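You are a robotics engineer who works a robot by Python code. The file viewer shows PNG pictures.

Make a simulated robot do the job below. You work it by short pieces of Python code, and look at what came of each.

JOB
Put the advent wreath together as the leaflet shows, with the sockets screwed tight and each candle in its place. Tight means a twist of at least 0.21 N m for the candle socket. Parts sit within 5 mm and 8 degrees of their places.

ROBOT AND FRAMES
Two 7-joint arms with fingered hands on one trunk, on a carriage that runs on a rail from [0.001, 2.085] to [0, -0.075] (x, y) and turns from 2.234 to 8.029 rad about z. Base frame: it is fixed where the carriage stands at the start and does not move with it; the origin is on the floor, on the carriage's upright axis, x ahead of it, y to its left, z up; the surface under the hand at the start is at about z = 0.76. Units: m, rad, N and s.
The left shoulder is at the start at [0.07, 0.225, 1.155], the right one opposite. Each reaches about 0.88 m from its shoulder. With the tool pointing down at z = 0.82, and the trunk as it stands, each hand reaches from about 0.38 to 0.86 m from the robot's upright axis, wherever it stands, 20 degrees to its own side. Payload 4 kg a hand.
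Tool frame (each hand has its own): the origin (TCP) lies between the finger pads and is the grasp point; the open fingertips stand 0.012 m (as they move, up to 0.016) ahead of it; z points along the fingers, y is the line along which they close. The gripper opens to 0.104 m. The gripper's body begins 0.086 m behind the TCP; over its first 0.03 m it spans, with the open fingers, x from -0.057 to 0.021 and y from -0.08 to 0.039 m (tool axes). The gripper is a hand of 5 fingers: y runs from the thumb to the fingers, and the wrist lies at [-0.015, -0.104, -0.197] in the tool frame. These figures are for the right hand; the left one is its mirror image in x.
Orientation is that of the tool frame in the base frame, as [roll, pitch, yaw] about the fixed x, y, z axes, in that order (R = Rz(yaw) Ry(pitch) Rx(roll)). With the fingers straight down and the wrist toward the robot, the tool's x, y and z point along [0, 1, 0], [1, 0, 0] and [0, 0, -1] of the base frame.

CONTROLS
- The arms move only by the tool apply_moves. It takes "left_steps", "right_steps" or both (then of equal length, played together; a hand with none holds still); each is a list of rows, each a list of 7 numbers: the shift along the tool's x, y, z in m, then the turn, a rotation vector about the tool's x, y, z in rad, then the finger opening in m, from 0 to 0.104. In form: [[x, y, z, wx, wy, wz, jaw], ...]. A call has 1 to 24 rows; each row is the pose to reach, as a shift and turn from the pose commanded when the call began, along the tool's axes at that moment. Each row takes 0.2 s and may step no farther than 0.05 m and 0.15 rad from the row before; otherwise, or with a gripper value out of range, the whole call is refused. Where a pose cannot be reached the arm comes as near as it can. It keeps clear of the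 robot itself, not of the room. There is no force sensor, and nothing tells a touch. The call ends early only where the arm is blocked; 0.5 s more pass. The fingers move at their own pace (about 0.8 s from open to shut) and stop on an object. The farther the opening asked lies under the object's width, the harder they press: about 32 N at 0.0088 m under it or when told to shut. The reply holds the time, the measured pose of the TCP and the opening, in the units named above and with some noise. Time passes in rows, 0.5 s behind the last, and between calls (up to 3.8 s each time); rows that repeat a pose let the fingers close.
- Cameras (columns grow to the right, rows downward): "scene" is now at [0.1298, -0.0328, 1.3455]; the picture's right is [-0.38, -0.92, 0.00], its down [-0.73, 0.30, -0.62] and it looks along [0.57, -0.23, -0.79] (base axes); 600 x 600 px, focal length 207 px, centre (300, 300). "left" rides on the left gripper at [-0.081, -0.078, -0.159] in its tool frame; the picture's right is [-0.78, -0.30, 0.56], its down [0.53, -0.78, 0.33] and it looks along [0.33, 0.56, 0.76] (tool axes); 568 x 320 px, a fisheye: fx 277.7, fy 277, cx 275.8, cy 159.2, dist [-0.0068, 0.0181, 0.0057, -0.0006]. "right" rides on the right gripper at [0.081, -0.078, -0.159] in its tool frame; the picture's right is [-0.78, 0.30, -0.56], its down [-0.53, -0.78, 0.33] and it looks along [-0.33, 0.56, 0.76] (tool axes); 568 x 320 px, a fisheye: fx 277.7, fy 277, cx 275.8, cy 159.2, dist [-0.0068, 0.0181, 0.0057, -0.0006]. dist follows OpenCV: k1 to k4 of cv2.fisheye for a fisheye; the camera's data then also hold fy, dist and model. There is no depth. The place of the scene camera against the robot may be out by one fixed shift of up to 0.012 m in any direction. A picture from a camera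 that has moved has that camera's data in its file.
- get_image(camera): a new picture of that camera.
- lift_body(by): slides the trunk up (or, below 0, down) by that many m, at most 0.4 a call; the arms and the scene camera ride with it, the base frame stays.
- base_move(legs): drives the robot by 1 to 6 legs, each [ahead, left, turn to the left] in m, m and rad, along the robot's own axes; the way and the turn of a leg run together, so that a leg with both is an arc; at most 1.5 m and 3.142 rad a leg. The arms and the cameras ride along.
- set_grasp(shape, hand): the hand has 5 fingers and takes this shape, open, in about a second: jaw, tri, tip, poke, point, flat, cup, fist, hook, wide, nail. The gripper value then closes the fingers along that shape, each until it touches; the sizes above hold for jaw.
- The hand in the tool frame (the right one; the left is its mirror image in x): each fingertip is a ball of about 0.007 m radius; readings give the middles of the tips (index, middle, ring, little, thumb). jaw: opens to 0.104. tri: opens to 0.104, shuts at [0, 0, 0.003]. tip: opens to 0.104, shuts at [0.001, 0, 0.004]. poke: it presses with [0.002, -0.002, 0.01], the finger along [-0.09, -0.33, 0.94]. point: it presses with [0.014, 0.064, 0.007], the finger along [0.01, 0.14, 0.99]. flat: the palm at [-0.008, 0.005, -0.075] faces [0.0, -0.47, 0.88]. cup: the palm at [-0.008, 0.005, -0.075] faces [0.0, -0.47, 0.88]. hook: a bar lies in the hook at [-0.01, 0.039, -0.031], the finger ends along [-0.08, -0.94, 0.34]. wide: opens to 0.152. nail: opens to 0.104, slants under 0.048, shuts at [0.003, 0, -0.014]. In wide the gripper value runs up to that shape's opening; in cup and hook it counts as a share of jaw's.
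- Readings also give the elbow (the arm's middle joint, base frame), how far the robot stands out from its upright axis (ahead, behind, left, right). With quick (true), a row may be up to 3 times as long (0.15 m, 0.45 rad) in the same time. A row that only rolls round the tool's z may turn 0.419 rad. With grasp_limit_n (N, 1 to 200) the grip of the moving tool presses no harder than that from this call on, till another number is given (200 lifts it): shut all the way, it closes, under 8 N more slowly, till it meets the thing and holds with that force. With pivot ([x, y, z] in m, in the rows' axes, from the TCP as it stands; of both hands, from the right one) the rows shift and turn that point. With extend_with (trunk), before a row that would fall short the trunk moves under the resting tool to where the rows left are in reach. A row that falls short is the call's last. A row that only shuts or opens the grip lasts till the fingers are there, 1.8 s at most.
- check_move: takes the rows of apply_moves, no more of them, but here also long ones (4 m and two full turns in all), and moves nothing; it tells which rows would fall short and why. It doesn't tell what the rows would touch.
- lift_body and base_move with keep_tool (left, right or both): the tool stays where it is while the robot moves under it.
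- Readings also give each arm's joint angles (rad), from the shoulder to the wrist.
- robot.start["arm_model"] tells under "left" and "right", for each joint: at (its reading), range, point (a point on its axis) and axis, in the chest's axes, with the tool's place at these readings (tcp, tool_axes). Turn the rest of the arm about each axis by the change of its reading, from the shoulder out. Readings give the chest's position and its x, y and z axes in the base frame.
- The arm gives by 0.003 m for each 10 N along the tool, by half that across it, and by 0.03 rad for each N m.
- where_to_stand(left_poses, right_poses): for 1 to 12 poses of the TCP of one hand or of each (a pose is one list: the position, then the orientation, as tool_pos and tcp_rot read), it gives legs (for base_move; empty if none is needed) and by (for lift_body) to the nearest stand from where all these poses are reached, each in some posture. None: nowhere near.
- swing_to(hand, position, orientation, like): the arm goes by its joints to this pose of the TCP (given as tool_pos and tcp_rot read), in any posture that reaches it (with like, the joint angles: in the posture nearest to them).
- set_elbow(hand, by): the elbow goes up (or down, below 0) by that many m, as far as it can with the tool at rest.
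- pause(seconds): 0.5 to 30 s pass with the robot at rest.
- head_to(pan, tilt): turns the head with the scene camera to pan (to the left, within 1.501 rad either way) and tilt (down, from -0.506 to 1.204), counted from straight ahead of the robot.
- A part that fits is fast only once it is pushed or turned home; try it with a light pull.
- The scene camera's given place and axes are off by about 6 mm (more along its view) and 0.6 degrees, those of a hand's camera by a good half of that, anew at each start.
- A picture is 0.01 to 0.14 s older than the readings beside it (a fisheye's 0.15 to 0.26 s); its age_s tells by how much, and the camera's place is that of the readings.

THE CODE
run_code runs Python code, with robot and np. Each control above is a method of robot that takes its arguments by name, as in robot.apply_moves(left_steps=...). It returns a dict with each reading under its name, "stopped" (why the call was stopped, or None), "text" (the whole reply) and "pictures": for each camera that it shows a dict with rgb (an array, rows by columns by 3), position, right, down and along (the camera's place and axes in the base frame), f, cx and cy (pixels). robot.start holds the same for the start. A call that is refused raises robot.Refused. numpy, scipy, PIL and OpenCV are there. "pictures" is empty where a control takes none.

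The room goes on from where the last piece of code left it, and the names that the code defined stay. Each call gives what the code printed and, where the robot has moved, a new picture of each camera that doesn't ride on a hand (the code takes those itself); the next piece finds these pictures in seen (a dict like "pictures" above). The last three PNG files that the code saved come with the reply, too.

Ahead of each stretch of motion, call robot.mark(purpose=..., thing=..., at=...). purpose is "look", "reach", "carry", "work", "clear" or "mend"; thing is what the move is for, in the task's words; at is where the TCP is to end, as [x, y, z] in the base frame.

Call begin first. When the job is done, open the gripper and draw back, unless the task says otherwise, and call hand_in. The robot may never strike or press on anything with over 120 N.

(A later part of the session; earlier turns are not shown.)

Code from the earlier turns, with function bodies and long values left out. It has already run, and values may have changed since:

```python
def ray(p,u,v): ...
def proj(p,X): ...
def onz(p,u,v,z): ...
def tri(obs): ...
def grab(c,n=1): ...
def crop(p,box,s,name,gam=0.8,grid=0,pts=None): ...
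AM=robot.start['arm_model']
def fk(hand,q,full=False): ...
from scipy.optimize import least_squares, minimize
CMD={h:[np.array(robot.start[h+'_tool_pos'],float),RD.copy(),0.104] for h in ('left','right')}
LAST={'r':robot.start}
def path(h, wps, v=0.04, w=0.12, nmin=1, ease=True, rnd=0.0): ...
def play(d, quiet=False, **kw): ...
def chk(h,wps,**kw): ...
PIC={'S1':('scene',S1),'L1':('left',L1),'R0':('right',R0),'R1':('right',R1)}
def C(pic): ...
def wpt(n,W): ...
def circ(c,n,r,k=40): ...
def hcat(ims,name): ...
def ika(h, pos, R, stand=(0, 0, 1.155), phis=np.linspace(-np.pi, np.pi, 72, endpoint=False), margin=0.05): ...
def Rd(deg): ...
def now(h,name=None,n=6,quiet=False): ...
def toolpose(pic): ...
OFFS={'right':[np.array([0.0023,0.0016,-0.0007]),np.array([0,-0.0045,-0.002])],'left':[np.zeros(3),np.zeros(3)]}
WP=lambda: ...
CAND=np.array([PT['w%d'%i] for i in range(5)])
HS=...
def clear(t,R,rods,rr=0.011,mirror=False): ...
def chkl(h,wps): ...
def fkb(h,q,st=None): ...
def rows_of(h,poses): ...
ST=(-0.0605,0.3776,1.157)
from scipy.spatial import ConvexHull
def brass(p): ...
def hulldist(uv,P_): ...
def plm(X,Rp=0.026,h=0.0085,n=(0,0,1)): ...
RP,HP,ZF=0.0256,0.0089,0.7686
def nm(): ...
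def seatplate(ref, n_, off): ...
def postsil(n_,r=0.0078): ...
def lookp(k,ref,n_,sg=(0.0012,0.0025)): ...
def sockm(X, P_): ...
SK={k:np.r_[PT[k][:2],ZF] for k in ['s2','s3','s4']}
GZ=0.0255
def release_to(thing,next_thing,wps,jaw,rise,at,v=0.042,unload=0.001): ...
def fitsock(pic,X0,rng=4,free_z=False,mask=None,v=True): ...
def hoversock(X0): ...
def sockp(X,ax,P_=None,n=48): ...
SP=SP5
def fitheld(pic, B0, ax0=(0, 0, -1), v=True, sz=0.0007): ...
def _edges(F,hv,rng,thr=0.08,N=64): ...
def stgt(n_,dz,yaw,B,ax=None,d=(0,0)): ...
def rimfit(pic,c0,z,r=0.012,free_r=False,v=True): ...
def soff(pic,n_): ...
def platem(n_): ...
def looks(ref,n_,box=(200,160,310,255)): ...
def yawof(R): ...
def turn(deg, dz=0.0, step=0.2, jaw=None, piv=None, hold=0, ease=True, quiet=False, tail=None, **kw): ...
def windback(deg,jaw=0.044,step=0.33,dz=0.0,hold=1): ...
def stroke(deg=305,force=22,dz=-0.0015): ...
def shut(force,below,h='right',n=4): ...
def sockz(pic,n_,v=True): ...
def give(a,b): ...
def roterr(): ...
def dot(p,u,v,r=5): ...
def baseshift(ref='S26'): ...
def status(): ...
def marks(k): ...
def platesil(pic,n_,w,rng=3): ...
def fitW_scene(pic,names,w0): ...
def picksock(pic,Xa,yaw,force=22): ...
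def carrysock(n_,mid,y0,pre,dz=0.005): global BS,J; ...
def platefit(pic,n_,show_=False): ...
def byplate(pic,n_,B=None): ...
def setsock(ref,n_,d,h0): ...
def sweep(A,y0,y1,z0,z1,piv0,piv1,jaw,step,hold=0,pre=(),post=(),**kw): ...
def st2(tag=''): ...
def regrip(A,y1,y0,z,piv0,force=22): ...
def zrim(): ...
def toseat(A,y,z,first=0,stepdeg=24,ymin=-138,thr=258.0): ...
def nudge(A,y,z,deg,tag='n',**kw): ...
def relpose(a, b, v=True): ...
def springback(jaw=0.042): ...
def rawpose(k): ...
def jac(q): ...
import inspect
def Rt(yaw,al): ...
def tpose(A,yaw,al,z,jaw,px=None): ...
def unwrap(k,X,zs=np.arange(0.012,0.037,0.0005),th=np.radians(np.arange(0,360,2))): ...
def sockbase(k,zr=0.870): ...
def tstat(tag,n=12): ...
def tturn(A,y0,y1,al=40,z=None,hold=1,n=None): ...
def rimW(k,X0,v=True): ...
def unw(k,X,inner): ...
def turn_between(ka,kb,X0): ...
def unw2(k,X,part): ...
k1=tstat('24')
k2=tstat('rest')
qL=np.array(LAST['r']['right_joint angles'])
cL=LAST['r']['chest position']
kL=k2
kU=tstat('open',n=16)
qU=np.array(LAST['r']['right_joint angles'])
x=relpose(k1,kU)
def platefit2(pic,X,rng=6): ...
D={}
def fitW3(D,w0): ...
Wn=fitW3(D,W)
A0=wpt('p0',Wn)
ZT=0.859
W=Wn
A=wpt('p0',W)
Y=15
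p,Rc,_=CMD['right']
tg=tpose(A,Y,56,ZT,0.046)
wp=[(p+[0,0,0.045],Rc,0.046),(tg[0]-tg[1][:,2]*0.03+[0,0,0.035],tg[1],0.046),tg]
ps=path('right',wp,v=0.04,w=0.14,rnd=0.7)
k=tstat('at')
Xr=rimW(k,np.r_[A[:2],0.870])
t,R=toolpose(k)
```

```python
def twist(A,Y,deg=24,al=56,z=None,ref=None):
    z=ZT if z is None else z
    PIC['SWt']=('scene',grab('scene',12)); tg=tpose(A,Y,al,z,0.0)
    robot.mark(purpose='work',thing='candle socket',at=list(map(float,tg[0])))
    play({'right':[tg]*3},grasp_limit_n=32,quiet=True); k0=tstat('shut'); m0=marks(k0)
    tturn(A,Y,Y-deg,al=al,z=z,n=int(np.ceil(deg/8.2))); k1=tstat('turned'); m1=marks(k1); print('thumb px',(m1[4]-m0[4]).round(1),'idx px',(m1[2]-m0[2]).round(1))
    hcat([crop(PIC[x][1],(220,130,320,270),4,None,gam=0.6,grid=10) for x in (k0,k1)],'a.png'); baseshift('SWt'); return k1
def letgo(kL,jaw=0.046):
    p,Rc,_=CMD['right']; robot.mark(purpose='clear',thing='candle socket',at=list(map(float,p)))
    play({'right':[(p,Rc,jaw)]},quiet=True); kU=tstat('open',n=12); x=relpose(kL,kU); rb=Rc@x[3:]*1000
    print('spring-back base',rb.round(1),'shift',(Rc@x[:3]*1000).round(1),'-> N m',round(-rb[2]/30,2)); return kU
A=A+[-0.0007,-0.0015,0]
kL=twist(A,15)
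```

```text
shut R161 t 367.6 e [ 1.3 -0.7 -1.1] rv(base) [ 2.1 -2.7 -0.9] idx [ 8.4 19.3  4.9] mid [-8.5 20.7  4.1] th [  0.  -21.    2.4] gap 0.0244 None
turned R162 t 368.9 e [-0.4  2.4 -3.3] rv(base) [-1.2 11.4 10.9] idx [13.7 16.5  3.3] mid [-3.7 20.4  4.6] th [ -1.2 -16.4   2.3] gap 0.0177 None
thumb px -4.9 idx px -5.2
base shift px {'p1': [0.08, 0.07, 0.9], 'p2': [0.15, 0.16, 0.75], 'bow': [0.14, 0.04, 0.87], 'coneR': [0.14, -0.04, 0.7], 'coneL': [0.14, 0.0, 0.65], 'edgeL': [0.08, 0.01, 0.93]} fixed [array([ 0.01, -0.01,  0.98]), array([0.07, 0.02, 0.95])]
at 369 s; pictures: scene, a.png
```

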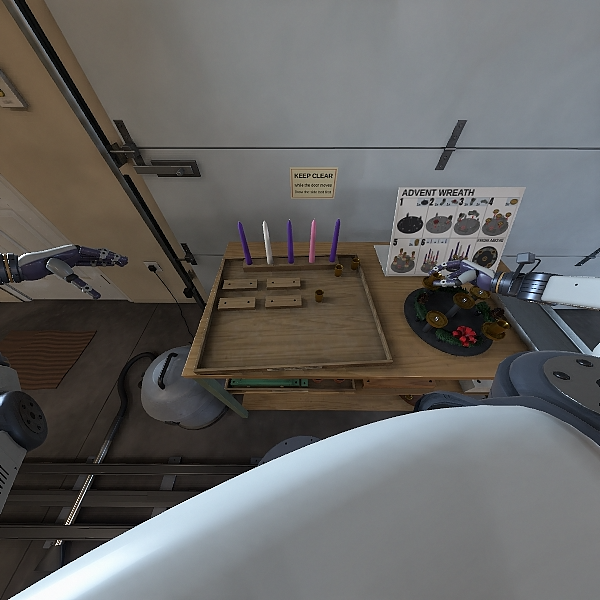

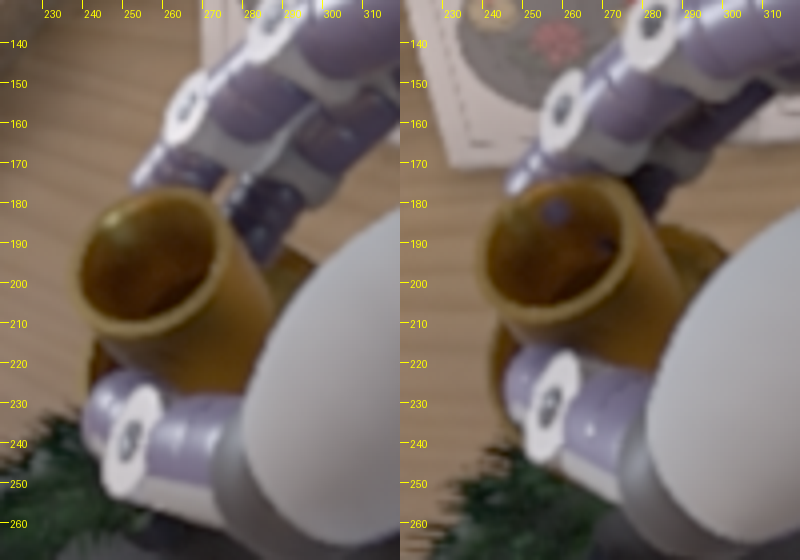

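```python
kU=letgo(kL); AP={'p0':rimW(kU,np.r_[A[:2],0.870]),'p2':np.array([0.4205,-0.5692,0.870])}
crop(PIC[kU][1],(0,0,300,220),4,'a.png',gam=0.7,grid=20,pts=proj(C(kU),np.r_[sockm(SK['s0'],SP)[::4],sockm(SK['s1'],SP)[::4],sockm(SK['s2'],SP)[::4]]))
crop(PIC['R160'][1],(0,0,300,220),4,'b.png',gam=0.7,grid=20)
print(CAND if 'CAND' in globals() else None)
```

```text
open R163 t 370.4 e [ 0.1 -0.6 -0.7] rv(base) [1.5 0.4 0.8] idx [ 9.6 29.8  3.4] mid [-8.8 31.4  4. ] th [  0.4 -31.4   2.9] gap 0.0466 None
R162 -> R163 n 226 tool shift mm [ 0.54 -0.17 -3.82] rot mrad [-15.6   3.9  -3.2] sd [0.  0.  0.  0.1 0.1 0.1]
spring-back base [  2.  -11.9 -11.1] shift [-0.6 -2.8  2.6] -> N m 0.37
R163 rim [ 0.5984 -0.4685  0.87  ] 56 0.27
[[ 0.736   0.1552  0.9749]
 [ 0.7414  0.0754  0.9749]
 [ 0.7457 -0.0053  0.9746]
 [ 0.7494 -0.0843  0.9751]
 [ 0.7535 -0.1641  0.9742]]
at 370 s; pictures: scene, a.png, b.png
```

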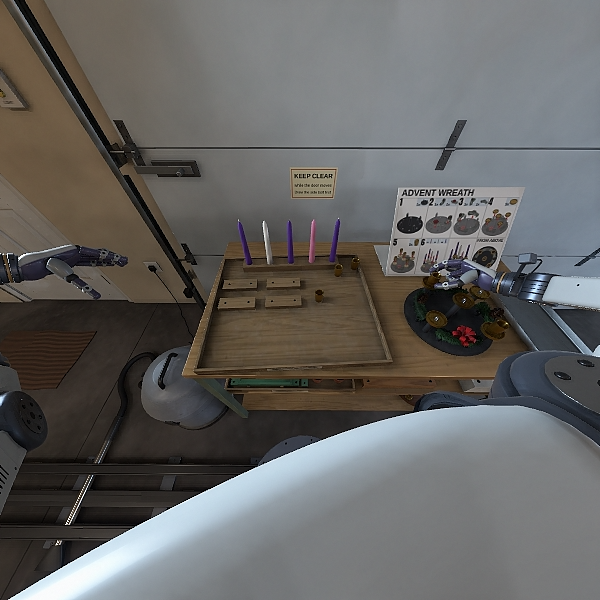

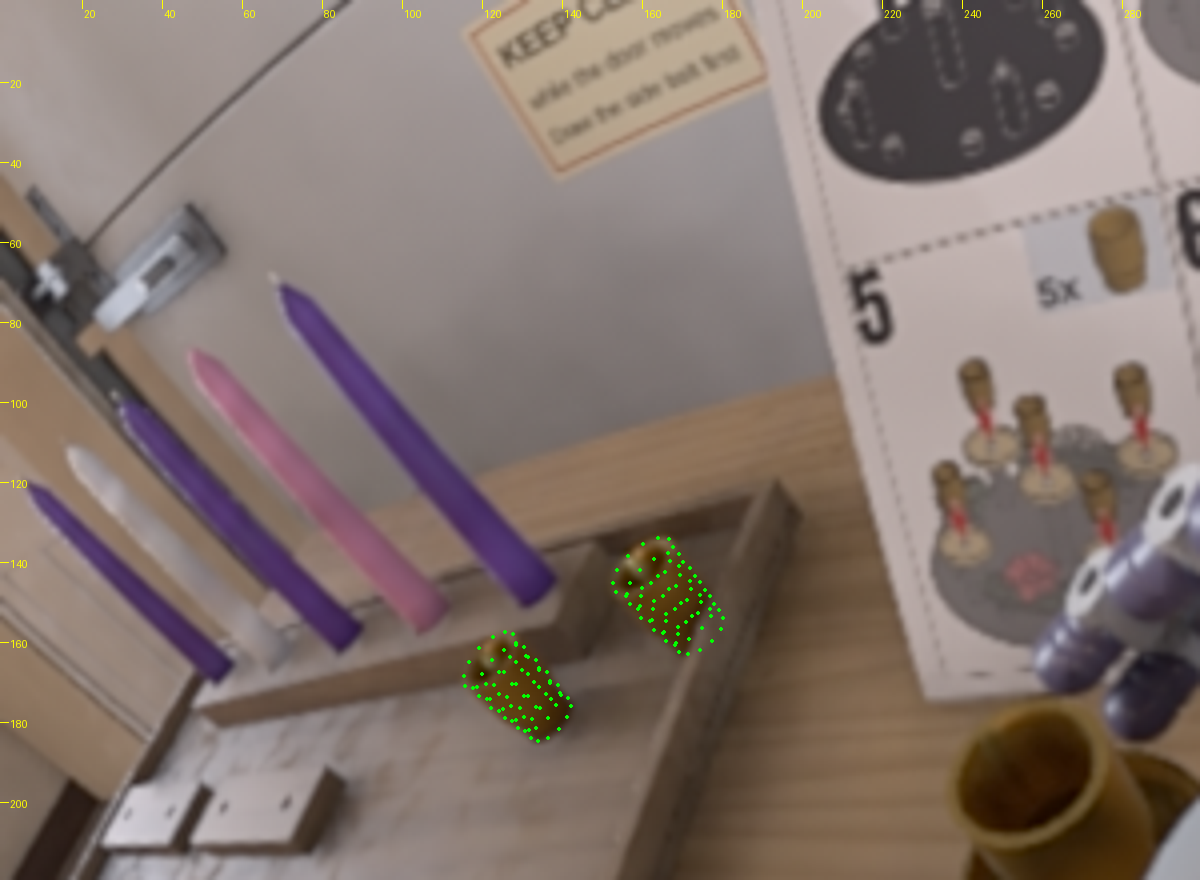

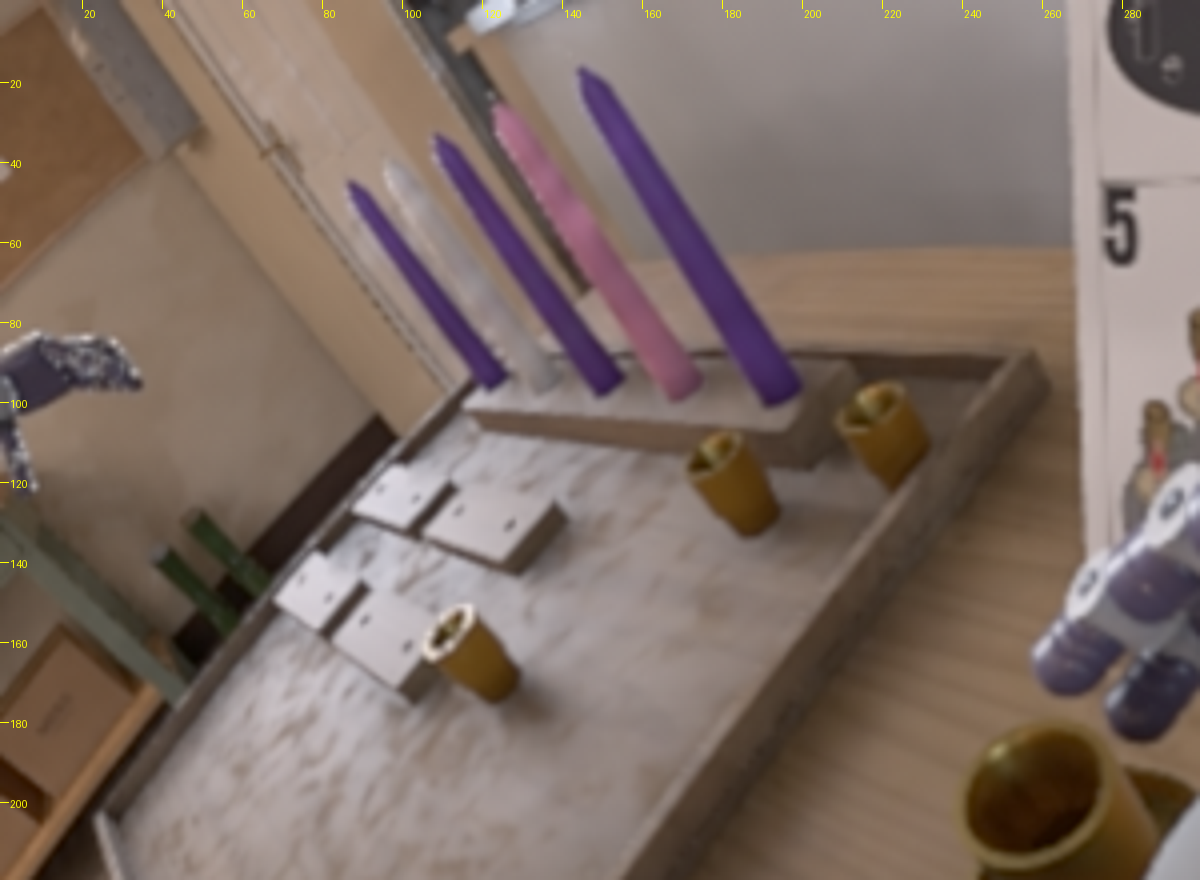

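```python
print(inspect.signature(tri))
def tri2(obs):
    M=np.zeros((3,3)); b=np.zeros(3)
    for k_,u,v in obs:
        q=C(k_); d=ray(q,u,v); d=d/np.linalg.norm(d); P_=np.eye(3)-np.outer(d,d); M+=P_; b+=P_@q['position']
    return np.linalg.solve(M,b)
for zz in (0.783,0.79):
    print(zz,[onz(C('R163'),u,v,zz).round(3).tolist() for u,v in [(193,120),(186,128),(170,162),(154,218)]],[onz(C('R160'),u,v,zz).round(3).tolist() for u,v in [(255,87),(215,87),(224,122),(155,219)]])
print('table corner',onz(C('R163'),200,128,0.762),'rack',onz(C('R163'),141,164,ZF),onz(C('R163'),137,154,0.795),onz(C('R163'),149,135,0.795))
g=SK['s0']+[0,0,GZ]
for Y in (-10,0,10): print(Y,clear(g,Rd(Y),[CAND[4],np.r_[SK['s1'][:2],0.80]],0.012))
p,Rc,_=CMD['right']; Y=0
wp=[(p+[0,0,0.04]-Rc[:,2]*0.005,Rc,0.046),(np.array([0.645,-0.345,0.905]),Rt(-4,25),0.046),(g+[-0.004,-0.004,0.062],Rd(Y),0.046),(g+[0,0,0.04],Rd(Y),0.046)]
r=chk('right',wp+[(g,Rd(Y),0.046)],v=0.04,w=0.14); ps=path('right',wp,v=0.04,w=0.145,rnd=0.7)
print(len(ps),np.min([[c[0] for c in clear(t,R,[CAND[4]],0.012)] for t,R,_ in ps],0))
def leafclear(ps):
    n_=np.array([-0.27,0,0.15]); n_/=np.linalg.norm(n_); o=[]
    for t,R,_ in ps:
        X=t+HS[:,:3]@R.T; d=(X-[0.70,0,0.76])@n_; dy=np.maximum(X[:,1]+0.365,0); dz=np.maximum(X[:,2]-1.03,0); o.append((np.sqrt(np.maximum(d,0)**2+dy**2+dz**2)-HS[:,3]).min())
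    return round(min(o)*1000)
print('leaflet',leafclear(ps+[(g,Rd(Y),0)]))
```

```text
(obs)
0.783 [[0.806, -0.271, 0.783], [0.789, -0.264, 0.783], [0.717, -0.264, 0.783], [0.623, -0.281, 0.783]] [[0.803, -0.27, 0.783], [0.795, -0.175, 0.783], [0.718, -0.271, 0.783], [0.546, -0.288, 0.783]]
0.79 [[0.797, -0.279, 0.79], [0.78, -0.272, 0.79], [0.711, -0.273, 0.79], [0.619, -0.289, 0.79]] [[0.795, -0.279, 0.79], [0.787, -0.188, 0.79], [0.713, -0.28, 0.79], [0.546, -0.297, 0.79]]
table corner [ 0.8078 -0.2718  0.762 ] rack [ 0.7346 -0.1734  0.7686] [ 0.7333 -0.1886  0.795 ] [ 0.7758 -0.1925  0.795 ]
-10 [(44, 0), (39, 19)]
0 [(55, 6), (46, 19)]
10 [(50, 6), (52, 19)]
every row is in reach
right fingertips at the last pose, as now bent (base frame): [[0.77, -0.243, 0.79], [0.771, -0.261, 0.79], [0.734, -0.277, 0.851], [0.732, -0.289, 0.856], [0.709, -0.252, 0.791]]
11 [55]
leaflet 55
at 370 s; pictures: scene
```

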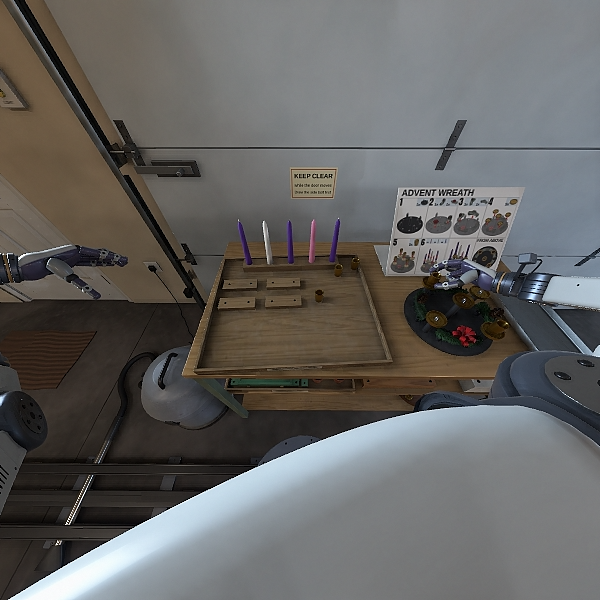

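```python
Y=8; OFFS['right'][0]=np.zeros(3); OFFS['right'][1]=np.zeros(3)
wp=[(p+[0,0,0.04]-Rc[:,2]*0.005,Rc,0.046),(np.array([0.645,-0.345,0.905]),Rt(0,25),0.046),(g+[-0.004,-0.004,0.062],Rd(Y),0.046),(g+[0,0,0.04],Rd(Y),0.046)]
ps=path('right',wp,v=0.04,w=0.145,rnd=0.7)
robot.mark(purpose='reach',thing='candle socket',at=list(map(float,g)))
play({'right':ps+[ps[-1]]}); k,Xa=hoversock(SK['s0']); print(Xa-SK['s0'])
crop(PIC[k][1],(160,60,360,280),5,'b.png',gam=0.65,grid=20,pts=proj(C(k),np.array([Xa+[0,0,0.019]+Rd(Y)@np.array(x) for x in [(0.009,0.031,0),(-0.009,0.031,0),(0,-0.031,0),(-0.017,0.031,0),(-0.008,-0.031,0),(-0.009,0.039,0)]])))
```

```text
right t 374.0 pos [ 0.739  -0.251   0.8335] err mm [-0.9  0.3 -0.6] rot err [ 0.003 -0.     0.003] gap 0.0464 q [-1.012, 2.546, -0.016, 1.518, 0.595, -0.103, 2.147] stopped None
right R164 tool [ 0.7389 -0.2513  0.8333] err mm [-0.9  0.1 -0.8] rot [0.0029 0.0015 0.0018]
R164 socket [ 0.7375 -0.2498  0.7686] n 32 med 0.44
[-0.0023  0.0015  0.    ]
at 374 s; pictures: scene, a.png, b.png
```

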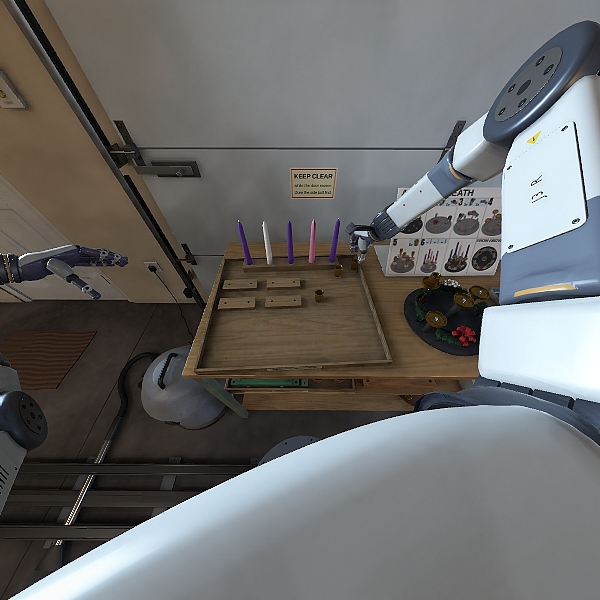

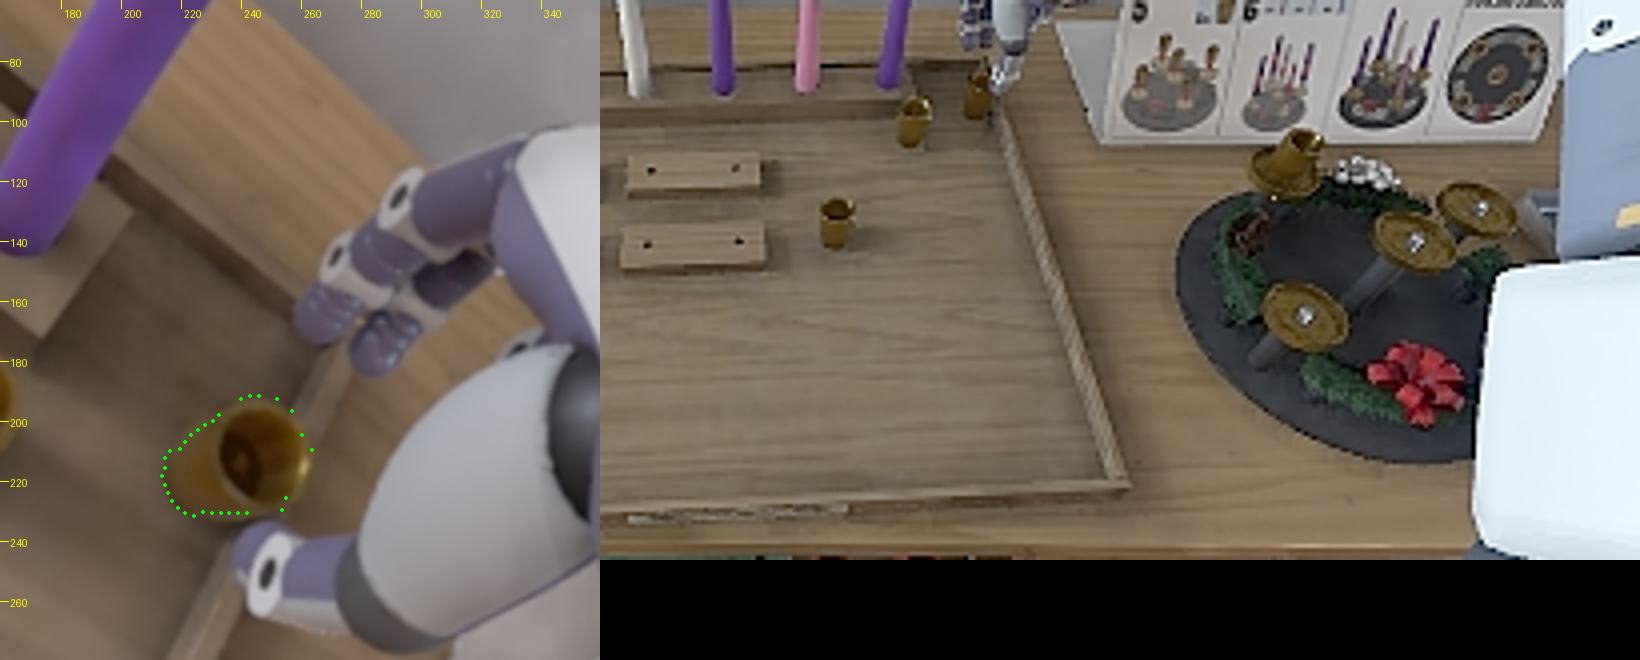

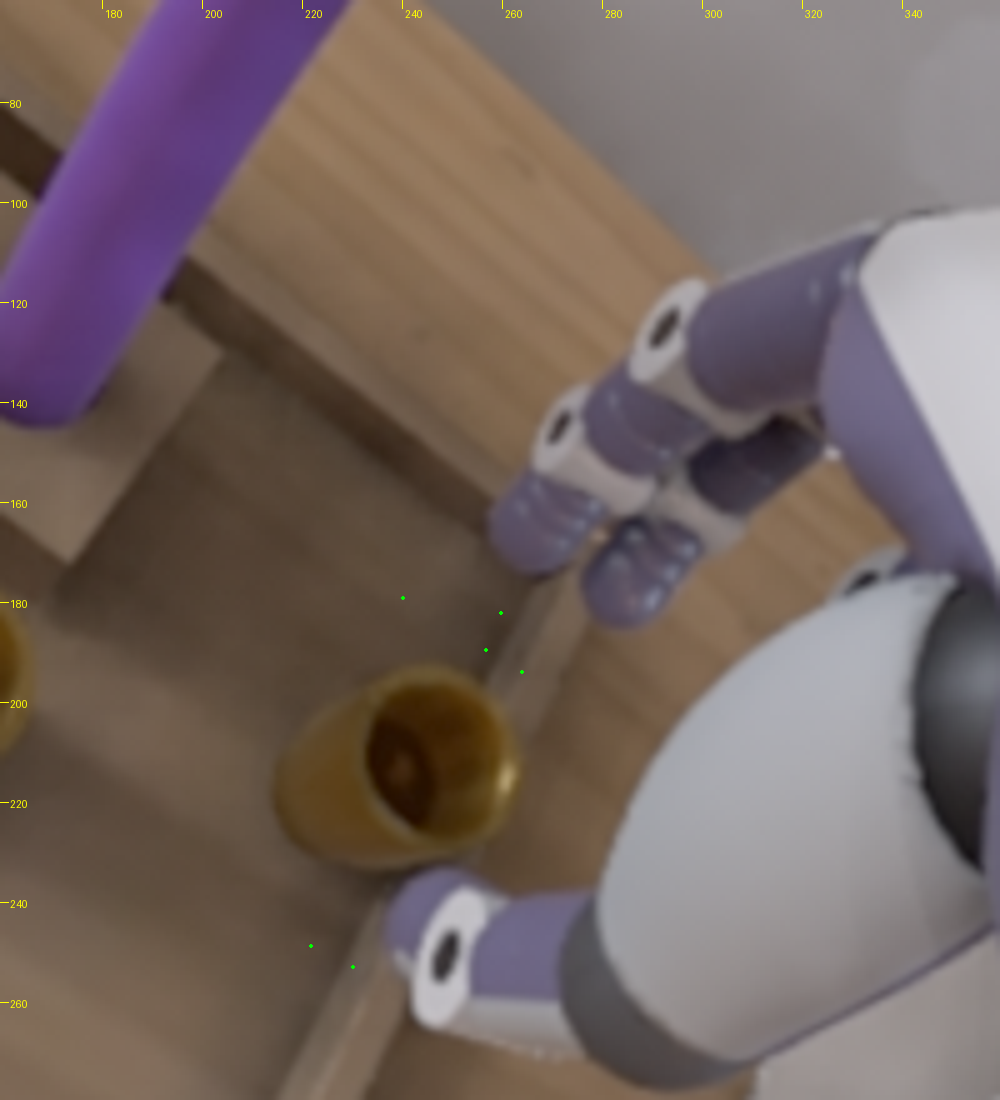

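```python
print('floor line',[onz(C(k),u,v,ZF).round(4).tolist() for u,v in [(262,183),(215,275),(228,250)]],'top edge',[onz(C(k),u,v,0.783).round(4).tolist() for u,v in [(272,183),(222,272)]])
for x in [(-0.017,0.031,0),(-0.008,-0.031,0)]: print((Xa+Rd(Y)@np.array(x)).round(4))
S3=wpt('p3',W)
for y0 in (160,140):
    wp=[(Xa+[0,0,0.09],Rd(Y),0.046),(np.array([0.62,-0.40,0.925]),Rd(75),0.046),(S3+[0,0,0.07],Rd(y0-5),0.046),(S3+[0,0,0.02],Rd(y0),0.046)]+[(S3+[0,0,0.016],Rd(yy),0.046) for yy in np.linspace(y0,-135,9)[1:]]
    r=chkl('right',wp); print(y0,r['text'][:500])
```

```text
floor line [[0.7902, -0.262, 0.7686], [0.6892, -0.267, 0.7686], [0.7144, -0.266, 0.7686]] top edge [[0.7883, -0.2658, 0.783], [0.6919, -0.2657, 0.783]]
[ 0.7706 -0.2623  0.7686]
[ 0.7079 -0.2621  0.7686]
right hand would fall short: row 3, 4, 5, 6, 7 (row 3: joint 1 at its end (1 is at the shoulder); short by 0.007 m and 0.052 rad; another posture of the arm reaches the last pose; with extend_with the robot looks for a place from which the rows are in reach)
160 right hand would fall short: row 3, 4, 5, 6, 7 (row 3: joint 1 at its end (1 is at the shoulder); short by 0.007 m and 0.052 rad; another posture of the arm reaches the last pose; with extend_with the robot looks for a place from which the rows are in reach)
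right fingertips at the last pose, as now bent (base frame): [[0.545, -0.635, 0.851], [0.531, -0.623, 0.851], [0.547, -0.584, 0.91], [0.54, -0.576, 0.917], [0.582, -0.585, 0.852]]
right hand would fall short: row 3, 4, 5, 6 (row 3: joint 1 at its end (1 is at the shoulder); short by 0.015 m and 0.07 rad; another posture of the arm reaches the last pose; with extend_with the robot looks for a place from which the rows are in reach)
140 right hand would fall short: row 3, 4, 5, 6 (row 3: joint 1 at its end (1 is at the shoulder); short by 0.015 m and 0.07 rad; another posture of the arm reaches the last pose; with extend_with the robot looks for a place from which the rows are in reach)
right fingertips at the last pose, as now bent (base frame): [[0.545, -0.635, 0.851], [0.531, -0.623, 0.851], [0.547, -0.584, 0.91], [0.54, -0.576, 0.917], [0.582, -0.585, 0.852]]
at 374 s; pictures: scene
```

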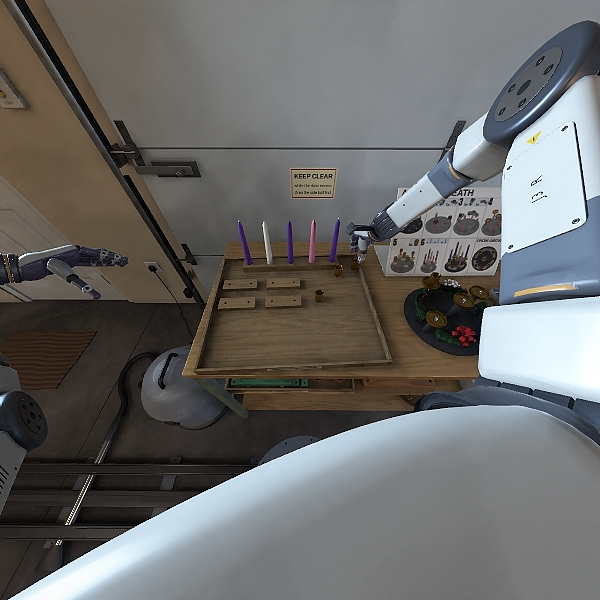

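```python
def famc(pos,R,sgn=-1,k=3):
    Q,E=ika('right',pos,R,ST,margin=0.0); lo,hi=np.array(AM['right']['range']).T; m=np.sign(Q[:,5])==sgn
    for q,e in list(zip(Q[m],E[m]))[::k]: print('  ',q.round(2).tolist(),'el',e.round(2).tolist())
print('here'); famc(CMD['right'][0],CMD['right'][1],-1,3)
for yy in (140,70,0,-130):
    print('p3',yy); famc(S3+[0,0,0.02],Rd(yy),-1,5)
```

```text
here
   [1.92, 1.02, -2.49, 1.51, 1.12, -0.52, 1.11] el [0.42, -0.44, 1.21]
   [1.64, 1.13, -2.05, 1.51, 1.06, -0.68, 0.96] el [0.41, -0.46, 1.16]
   [1.22, 1.17, -1.47, 1.51, 0.98, -0.84, 0.82] el [0.39, -0.47, 1.11]
   [0.83, 1.1, -0.92, 1.51, 0.88, -0.99, 0.68] el [0.38, -0.47, 1.05]
   [0.61, 0.97, -0.53, 1.51, 0.76, -1.12, 0.53] el [0.37, -0.45, 1.0]
   [0.5, 0.81, -0.25, 1.51, 0.63, -1.24, 0.38] el [0.36, -0.42, 0.96]
   [0.47, 0.64, -0.04, 1.51, 0.49, -1.34, 0.22] el [0.35, -0.38, 0.92]
   [0.48, 0.46, 0.15, 1.51, 0.34, -1.41, 0.05] el [0.35, -0.33, 0.9]
   [0.53, 0.29, 0.33, 1.51, 0.18, -1.46, -0.13] el [0.35, -0.27, 0.89]
   [0.6, 0.13, 0.51, 1.51, 0.01, -1.48, -0.32] el [0.36, -0.22, 0.89]
   [0.7, -0.01, 0.7, 1.51, -0.16, -1.47, -0.5] el [0.37, -0.17, 0.91]
   [0.82, -0.13, 0.91, 1.51, -0.32, -1.42, -0.68] el [0.38, -0.12, 0.94]
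   [0.97, -0.22, 1.13, 1.51, -0.48, -1.35, -0.86] el [0.39, -0.09, 0.98]
   [1.14, -0.28, 1.37, 1.51, -0.62, -1.25, -1.02] el [0.4, -0.06, 1.02]
   [1.33, -0.29, 1.61, 1.51, -0.75, -1.14, -1.17] el [0.42, -0.05, 1.08]
   [1.5, -0.26, 1.86, 1.51, -0.86, -1.0, -1.32] el [0.43, -0.06, 1.13]
   [1.67, -0.19, 2.09, 1.51, -0.97, -0.86, -1.46] el [0.44, -0.07, 1.18]
   [1.81, -0.09, 2.31, 1.51, -1.05, -0.7, -1.6] el [0.45, -0.11, 1.22]
   [1.93, 0.04, 2.51, 1.51, -1.12, -0.54, -1.75] el [0.46, -0.15, 1.26]
   [-1.03, 2.45, 0.11, 1.51, 1.0, -0.19, 1.63] el [0.45, -0.36, 1.28]
   [-1.08, 2.28, 0.34, 1.51, 1.14, -0.35, 1.3] el [0.44, -0.4, 1.25]
p3 140
p3 70
   [1.72, 0.91, 2.1, 0.87, -1.72, -1.69, -2.54] el [0.43, -0.43, 1.18]
   [1.97, 1.02, 2.3, 0.87, -2.11, -1.51, -2.48] el [0.4, -0.46, 1.21]
   [2.23, 1.15, 2.47, 0.87, -2.52, -1.37, -2.35] el [0.37, -0.5, 1.22]
   [-0.82, 1.44, 0.63, 0.87, 2.28, -1.45, -1.75] el [0.26, -0.56, 1.12]
   [-0.34, 1.29, 0.56, 0.87, 1.88, -1.61, -1.66] el [0.26, -0.55, 1.07]
   [-0.05, 1.14, 0.68, 0.87, 1.49, -1.8, -1.64] el [0.27, -0.53, 1.03]
   [0.21, 1.01, 0.85, 0.87, 1.08, -1.98, -1.7] el [0.3, -0.5, 1.0]
   [1.52, 0.85, 1.94, 0.87, -1.4, -1.84, -2.54] el [0.44, -0.42, 1.14]
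   [-1.07, 2.08, -0.77, 0.87, -2.27, -1.45, -2.44] el [0.39, -0.47, 1.22]
   [-0.8, 1.94, -0.62, 0.87, -2.7, -1.33, -2.28] el [0.35, -0.51, 1.22]
   [1.41, 1.64, -1.85, 0.87, 2.53, -1.37, -1.84] el [0.27, -0.56, 1.15]
p3 0
   [2.06, 0.7, 2.05, 1.56, -1.29, -1.01, -2.08] el [0.44, -0.38, 1.26]
   [2.42, 0.85, 2.12, 1.56, -1.56, -0.7, -2.14] el [0.38, -0.44, 1.31]
   [2.85, 1.0, 2.09, 1.56, -1.96, -0.39, -2.03] el [0.31, -0.5, 1.32]
   [-0.76, 0.96, 1.03, 1.56, 1.24, -1.08, -0.17] el [0.14, -0.55, 1.02]
   [-0.36, 0.8, 1.04, 1.56, 0.99, -1.36, -0.32] el [0.18, -0.51, 0.94]
   [-0.01, 0.66, 1.12, 1.56, 0.7, -1.6, -0.53] el [0.24, -0.45, 0.9]
   [0.33, 0.55, 1.25, 1.56, 0.37, -1.76, -0.8] el [0.31, -0.39, 0.89]
   [0.66, 0.48, 1.41, 1.56, -0.0, -1.82, -1.12] el [0.38, -0.34, 0.93]
   [0.99, 0.45, 1.58, 1.56, -0.38, -1.76, -1.44] el [0.44, -0.31, 0.99]
   [1.32, 0.48, 1.75, 1.56, -0.71, -1.59, -1.71] el [0.47, -0.3, 1.08]
   [1.65, 0.56, 1.91, 1.56, -0.99, -1.36, -1.91] el [0.48, -0.32, 1.17]
   [1.99, 0.67, 2.03, 1.56, -1.24, -1.07, -2.06] el [0.45, -0.37, 1.25]
   [-0.8, 2.32, -1.03, 1.56, -1.5, -0.76, -2.14] el [0.4, -0.42, 1.3]
   [-0.39, 2.17, -1.04, 1.56, -1.85, -0.45, -2.08] el [0.33, -0.49, 1.32]
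   [0.14, 2.03, -1.18, 1.56, -2.8, -0.21, -1.4] el [0.25, -0.54, 1.29]
   [1.01, 1.96, -1.59, 1.56, 1.94, -0.4, -0.19] el [0.18, -0.58, 1.21]
   [1.74, 2.02, -1.94, 1.56, 1.55, -0.71, -0.09] el [0.14, -0.58, 1.13]
   [2.29, 2.16, -2.1, 1.56, 1.29, -1.02, -0.15] el [0.14, -0.56, 1.04]
   [2.71, 2.31, -2.11, 1.56, 1.04, -1.31, -0.29] el [0.17, -0.52, 0.96]
p3 -130
   [2.07, 0.61, 2.44, 1.3, 2.8, -0.88, 2.03] el [0.45, -0.34, 1.27]
   [0.44, 1.48, -0.64, 1.3, 1.12, -1.85, 2.41] el [0.3, -0.55, 1.12]
   [0.65, 0.48, 0.88, 1.3, -0.97, -1.94, 1.28] el [0.39, -0.33, 0.93]
   [0.88, 0.34, 1.14, 1.3, -1.34, -1.69, 1.17] el [0.43, -0.27, 0.96]
   [1.14, 0.27, 1.42, 1.3, -1.68, -1.43, 1.15] el [0.46, -0.24, 1.02]
   [1.4, 0.27, 1.71, 1.3, -2.05, -1.17, 1.23] el [0.48, -0.23, 1.1]
   [1.66, 0.34, 1.98, 1.3, -2.49, -0.96, 1.43] el [0.49, -0.25, 1.18]
   [-1.04, 2.49, -0.65, 1.3, 2.69, -0.9, 2.09] el [0.45, -0.36, 1.28]
   [-0.86, 2.27, -0.42, 1.3, 2.21, -1.08, 2.34] el [0.41, -0.43, 1.28]
   [-0.72, 2.03, -0.18, 1.3, 1.82, -1.32, 2.46] el [0.36, -0.49, 1.25]
   [-0.71, 1.77, 0.17, 1.3, 1.47, -1.59, 2.48] el [0.33, -0.53, 1.2]
at 374 s; pictures: none, as the robot has not moved
```

```python
def tst(tag,wp):
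    ps=[(np.array(w[0]),w[1],0.046) for w in wp]; r=robot.check_move(right_steps=rows_of('right',ps)); print(tag,r['text'].split('\n')[0][:170]); return r
up=(Xa+[0,0,0.09],Rd(8))
def sw(S,y0,y1=-135): return [(S+[0,0,0.016],Rd(yy)) for yy in np.linspace(y0,y1,5)]
for n_ in ('p3','p1','pc'):
    S=wpt(n_,W)
    for tag,mid in [('direct',[([0.62,-0.40,0.925],Rd(75))]),('late',[([0.62,-0.40,0.925],Rd(8)),(S+[0,0,0.08],Rd(20))]),('neg',[([0.62,-0.40,0.925],Rd(-20)),(S+[0,0,0.08],Rd(-30))]),('early',[([0.64,-0.27,0.90],Rd(80)),([0.55,-0.36,0.93],Rd(130))])]:
        r=tst(n_+' '+tag,[up]+mid+[(S+[0,0,0.07],Rd(140))]+sw(S,145))
print([x for x in r if x!='text'])
for yy in (140,70): print('p3',yy); famc(S3+[0,0,0.02],Rd(yy),1,5)
```

```text
p3 direct right hand would fall short: row 3, 4, 5 (row 3: joint 1 at its end (1 is at the shoulder); short by 0.015 m and 0.07 rad; another posture of the arm reaches the last pos
p3 late every row is in reach
p3 neg right hand would fall short: row 9 (row 9: joint 2, 5 at its end (1 is at the shoulder); short by 0.002 m and 1.222 rad; another posture of the arm reaches the last pose;
p3 early right hand would fall short: row 4, 5, 6 (row 4: joint 1 at its end (1 is at the shoulder); short by 0.007 m and 0.017 rad; another posture of the arm reaches the last po
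p1 direct right hand would fall short: row 8 (row 8: joint 7 at its end (1 is at the shoulder); short by 0.0 m and 0.209 rad; another posture of the arm reaches the last pose; with
p1 late right hand would fall short: row 9 (row 9: joint 7 at its end (1 is at the shoulder); short by 0.0 m and 0.209 rad; another posture of the arm reaches the last pose; with
p1 neg right hand would fall short: row 9 (row 9: joint 7 at its end (1 is at the shoulder); short by 0.0 m and 0.209 rad; another posture of the arm reaches the last pose; with
p1 early right hand would fall short: row 9 (row 9: joint 7 at its end (1 is at the shoulder); short by 0.0 m and 0.209 rad; another posture of the arm reaches the last pose; with
pc direct every row is in reach
pc late every row is in reach
pc neg every row is in reach
pc early every row is in reach
['stopped', 'every row is in reach', 'right fingertips at the last pose, as now bent (base frame)', 'pictures']
p3 140
   [1.4, 0.98, 2.3, 0.22, 0.95, 2.0, -0.1] el [0.42, -0.45, 1.11]
   [1.42, 1.13, -2.44, 0.22, -0.55, 1.97, 0.07] el [0.4, -0.47, 1.12]
   [1.33, 1.15, -1.92, 0.22, -0.96, 2.0, 0.11] el [0.4, -0.47, 1.11]
p3 70
   [1.72, 0.91, 2.1, 0.87, 1.42, 1.69, 0.6] el [0.43, -0.43, 1.18]
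   [1.97, 1.02, 2.3, 0.87, 1.03, 1.51, 0.66] el [0.4, -0.46, 1.21]
   [2.23, 1.15, 2.47, 0.87, 0.62, 1.37, 0.79] el [0.37, -0.5, 1.22]
   [-1.01, 1.47, 0.73, 0.87, -0.78, 1.42, 1.36] el [0.26, -0.56, 1.13]
   [-0.41, 1.32, 0.54, 0.87, -1.18, 1.58, 1.47] el [0.26, -0.56, 1.08]
   [-0.1, 1.17, 0.65, 0.87, -1.57, 1.76, 1.5] el [0.27, -0.54, 1.03]
   [0.16, 1.04, 0.81, 0.87, -1.98, 1.94, 1.46] el [0.3, -0.51, 1.0]
   [1.47, 0.84, 1.9, 0.87, 1.82, 1.87, 0.61] el [0.44, -0.41, 1.13]
   [-1.12, 2.1, -0.81, 0.87, 0.95, 1.48, 0.68] el [0.4, -0.47, 1.21]
   [-0.86, 1.97, -0.64, 0.87, 0.53, 1.35, 0.82] el [0.36, -0.5, 1.22]
   [-0.54, 1.82, -0.54, 0.87, 0.09, 1.29, 1.01] el [0.32, -0.53, 1.21]
   [0.08, 1.67, -0.76, 0.87, -0.35, 1.32, 1.2] el [0.29, -0.55, 1.18]
   [2.13, 1.68, -2.41, 0.87, -0.78, 1.42, 1.36] el [0.26, -0.56, 1.13]
at 374 s; pictures: scene
```

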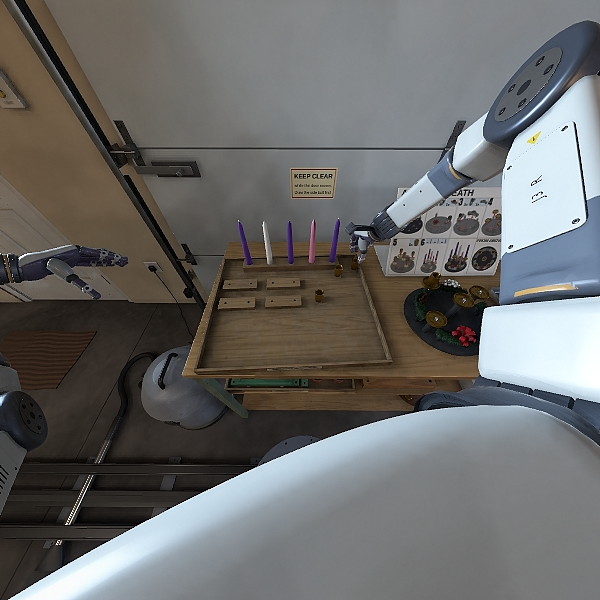

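```python
res=picksock(k,Xa,8)
if res:
    kk=nm(); now('right',kk,n=6); hcat([crop(PIC[x][1],(200,130,320,270),5,None,gam=0.6,grid=10) for x in (res[0],kk)],'a.png')
    up=(CMD['right'][0]+[0,0,0.07],Rd(8)); S=wpt('p3',W)
    for ym,ys in ((45,90),(35,70),(25,50),(15,30)):
        tst(str((ym,ys)),[up,([0.61,-0.41,0.935],Rd(ym)),(S+[0,0,0.085],Rd(ys)),(S+[0,0,0.035],Rd(110))]+sw(S,110,-125))
```

```text
offs [-0.9  0.1 -0.8] [0.0029 0.0015 0.0018]
right t 375.5 pos [ 0.7385 -0.2522  0.7938] err mm [-0.5 -2.1 -0.8] rot err [-0.001  0.003  0.003] gap 0.0464 q [-1.129, 2.496, 0.084, 1.471, 0.559, -0.162, 2.124] stopped None
right R165 tool [ 0.7377 -0.2512  0.7941] err mm [-1.3 -1.1 -0.5] rot [-0.0015  0.0031  0.003 ]
R165 socket [ 0.7378 -0.2521  0.7686] n 39 med 0.35
in tool [-0.0008  0.      0.0255]
R165 rim [-0.4  -0.55] r 12.0 n 34 med 0.11
right t 377.6 pos [ 0.7384 -0.2522  0.7938] err mm [-0.6 -2.1 -0.8] rot err [-0.003  0.002  0.003] gap 0.0219 q [-1.127, 2.496, 0.084, 1.471, 0.559, -0.162, 2.124] stopped None
[[0.0084, 0.0157, 0.0041], [-0.0086, 0.017, 0.0046]] [0.0, -0.02, 0.003]
right R166 tool [ 0.7376 -0.2513  0.7941] err mm [-1.4 -1.1 -0.5] rot [-0.0025  0.003   0.0029]
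(45, 90) right hand would fall short: row 4, 5, 6 (row 4: joint 1 at its end (1 is at the shoulder); short by 0.012 m and 0.087 rad; another posture of the arm reaches the last po
(35, 70) right hand would fall short: row 4, 5, 6 (row 4: joint 1 at its end (1 is at the shoulder); short by 0.009 m and 0.122 rad; another posture of the arm reaches the last po
(25, 50) right hand would fall short: row 4, 5, 6 (row 4: joint 1 at its end (1 is at the shoulder); short by 0.007 m and 0.122 rad; another posture of the arm reaches the last po
(15, 30) right hand would fall short: row 4, 5, 6 (row 4: joint 1 at its end (1 is at the shoulder); short by 0.005 m and 0.14 rad; another posture of the arm reaches the last pos
at 378 s; pictures: scene, a.png
```

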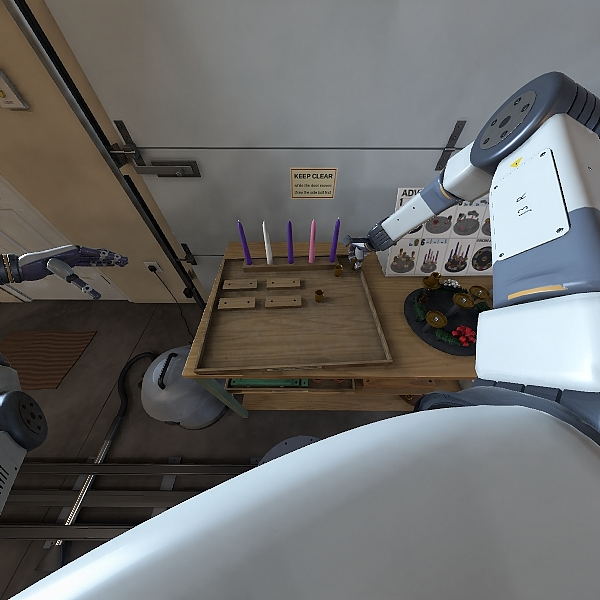

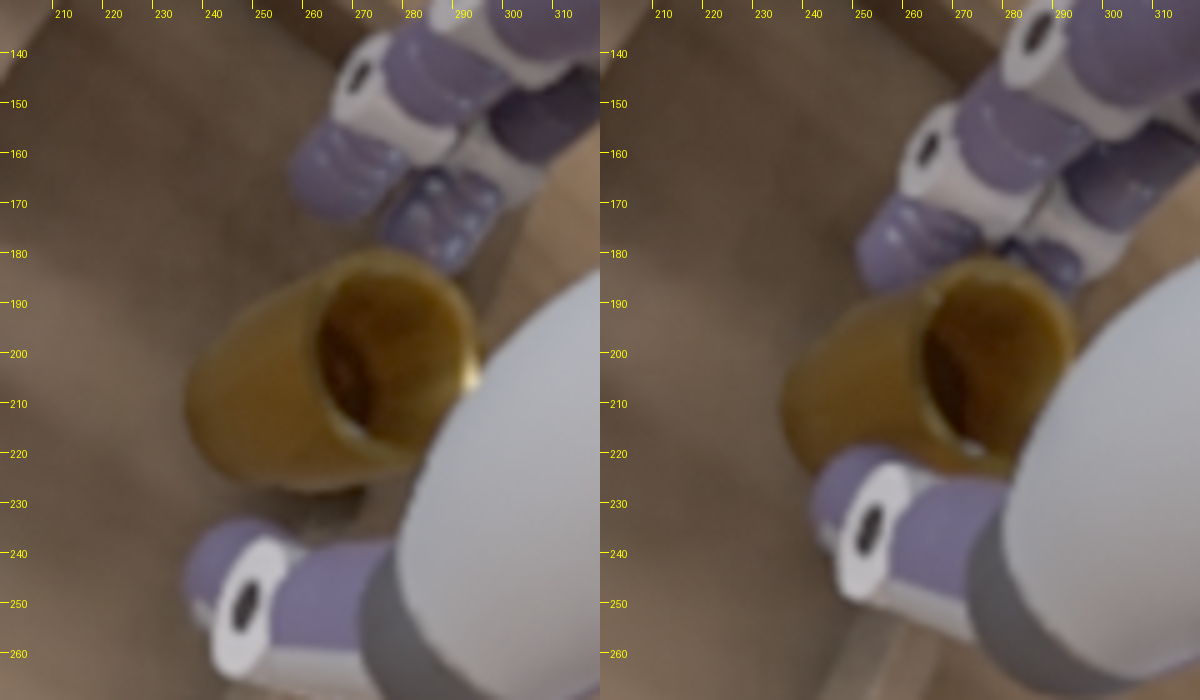

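```python
S=wpt('p3',W)
for tag,mid in [('a',[([0.60,-0.38,0.935],Rd(0)),([0.52,-0.54,0.94],Rd(10)),(S+[-0.01,0,0.08],Rd(70))]),
                ('b',[([0.61,-0.41,0.935],Rd(-10)),(S+[0,0,0.085],Rd(0))]),
                ('c',[([0.58,-0.38,0.935],Rd(20)),([0.49,-0.54,0.94],Rd(50)),(S+[-0.02,0,0.08],Rd(90))]),
                ('d',[([0.58,-0.38,0.935],Rd(0)),([0.48,-0.56,0.94],Rd(0)),(S+[-0.02,0,0.08],Rd(60))])]:
    tst('p3 '+tag,[up]+mid+[(S+[0,0,0.035],Rd(110))]+sw(S,110,-125))
S=wpt('p1',W)
for y0 in (160,140):
    tst('p1 %d'%y0,[up,([0.60,-0.32,0.925],Rd(65)),(S+[0,0,0.07],Rd(y0-10)),(S+[0,0,0.035],Rd(y0))]+sw(S,y0,-118)+sw(S,-118,y0)[1:]+sw(S,y0,-118)[1:])
print('p3 110'); famc(S3+[0,0,0.09],Rd(110),1,3); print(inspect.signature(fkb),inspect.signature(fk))
```

```text
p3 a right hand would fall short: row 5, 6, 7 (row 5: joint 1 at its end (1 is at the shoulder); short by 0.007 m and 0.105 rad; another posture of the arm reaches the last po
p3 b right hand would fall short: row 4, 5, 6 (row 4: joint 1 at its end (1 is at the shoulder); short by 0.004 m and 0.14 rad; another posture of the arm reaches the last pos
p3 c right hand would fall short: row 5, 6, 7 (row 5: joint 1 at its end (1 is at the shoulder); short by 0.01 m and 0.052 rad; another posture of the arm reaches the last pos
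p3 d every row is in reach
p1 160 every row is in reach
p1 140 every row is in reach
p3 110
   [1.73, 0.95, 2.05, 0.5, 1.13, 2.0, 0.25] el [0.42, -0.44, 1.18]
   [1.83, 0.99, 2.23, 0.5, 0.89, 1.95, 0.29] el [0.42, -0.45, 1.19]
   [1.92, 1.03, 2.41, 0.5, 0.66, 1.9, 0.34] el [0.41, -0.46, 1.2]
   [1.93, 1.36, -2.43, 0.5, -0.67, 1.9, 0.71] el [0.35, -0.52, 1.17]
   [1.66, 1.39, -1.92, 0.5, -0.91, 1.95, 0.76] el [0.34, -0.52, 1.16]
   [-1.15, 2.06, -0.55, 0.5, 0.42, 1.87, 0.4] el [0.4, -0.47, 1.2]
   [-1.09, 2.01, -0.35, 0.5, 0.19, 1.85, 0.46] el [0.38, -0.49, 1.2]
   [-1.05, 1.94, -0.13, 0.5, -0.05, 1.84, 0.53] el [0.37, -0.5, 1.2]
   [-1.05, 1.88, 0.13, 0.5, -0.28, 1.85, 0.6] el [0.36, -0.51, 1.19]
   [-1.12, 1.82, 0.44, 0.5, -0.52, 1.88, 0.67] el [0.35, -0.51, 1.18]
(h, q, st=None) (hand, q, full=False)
at 378 s; pictures: scene
```

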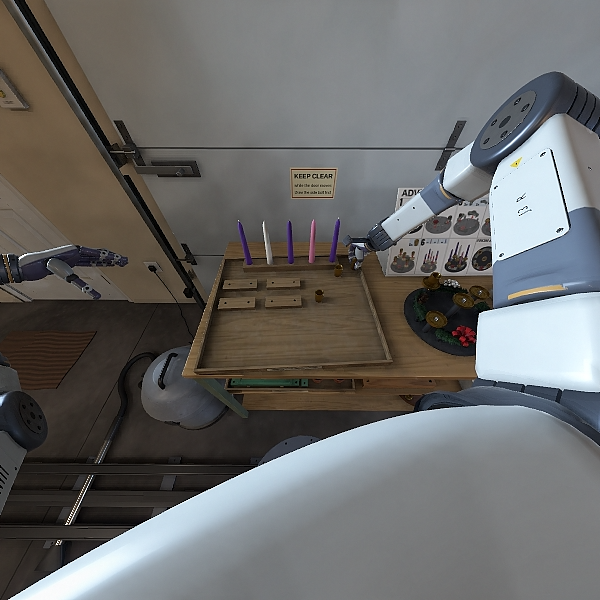

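```python
p,Rc,_=CMD['right']; mid=[(np.array([0.60,-0.32,0.925]),65)]
ps=path('right',[(p+[0,0,0.06],Rc,0)]+[(x,Rd(y),0) for x,y in mid],v=0.036,w=0.145,rnd=0.7)
print(np.min([[c[0] for c in clear(t,R,[CAND[4]],0.012)] for t,R,_ in ps],0),leafclear(ps),[np.round(x[0],3).tolist() for x in ps[:5]])
k=carrysock('p1',mid,160,res); d,e=byplate(k,'p1'); soff(k,'p1')
```

```text
[49] 60 [[0.739, -0.25, 0.806], [0.739, -0.25, 0.831], [0.732, -0.254, 0.855], [0.714, -0.262, 0.867], [0.696, -0.272, 0.877]]
R167 held bottom [-0.2 -2.1 25.4] tilt deg [-2.7  4.2] n 32 med 0.32
R167 rim [-2.21 -0.74] r 12.0 n 29 med 0.18
by rim [-2.6 -0.2]
BS [-0.0014 -0.0011  0.0255]
right t 383.8 pos [ 0.455  -0.4318  0.8692] err mm [-0.9 -0.2 -1. ] rot err [ 0.003  0.003 -0.003] gap 0.0199 q [-0.379, 2.037, -0.393, 1.682, -0.695, 1.358, 0.442] stopped None
right R168 tool [ 0.4542 -0.4319  0.8696] err mm [-1.7 -0.3 -0.6] rot [ 0.0043  0.0019 -0.0034]
R168
R168 socket - plate centre (mm) [-2.1 -0.4  4.4] n 42 med 0.56 plate - model [0.4 0.2]
R168 socket bottom - stud top (mm) [-1.7 -0.2  4.4]
at 384 s; pictures: scene, b.png, a.png
```

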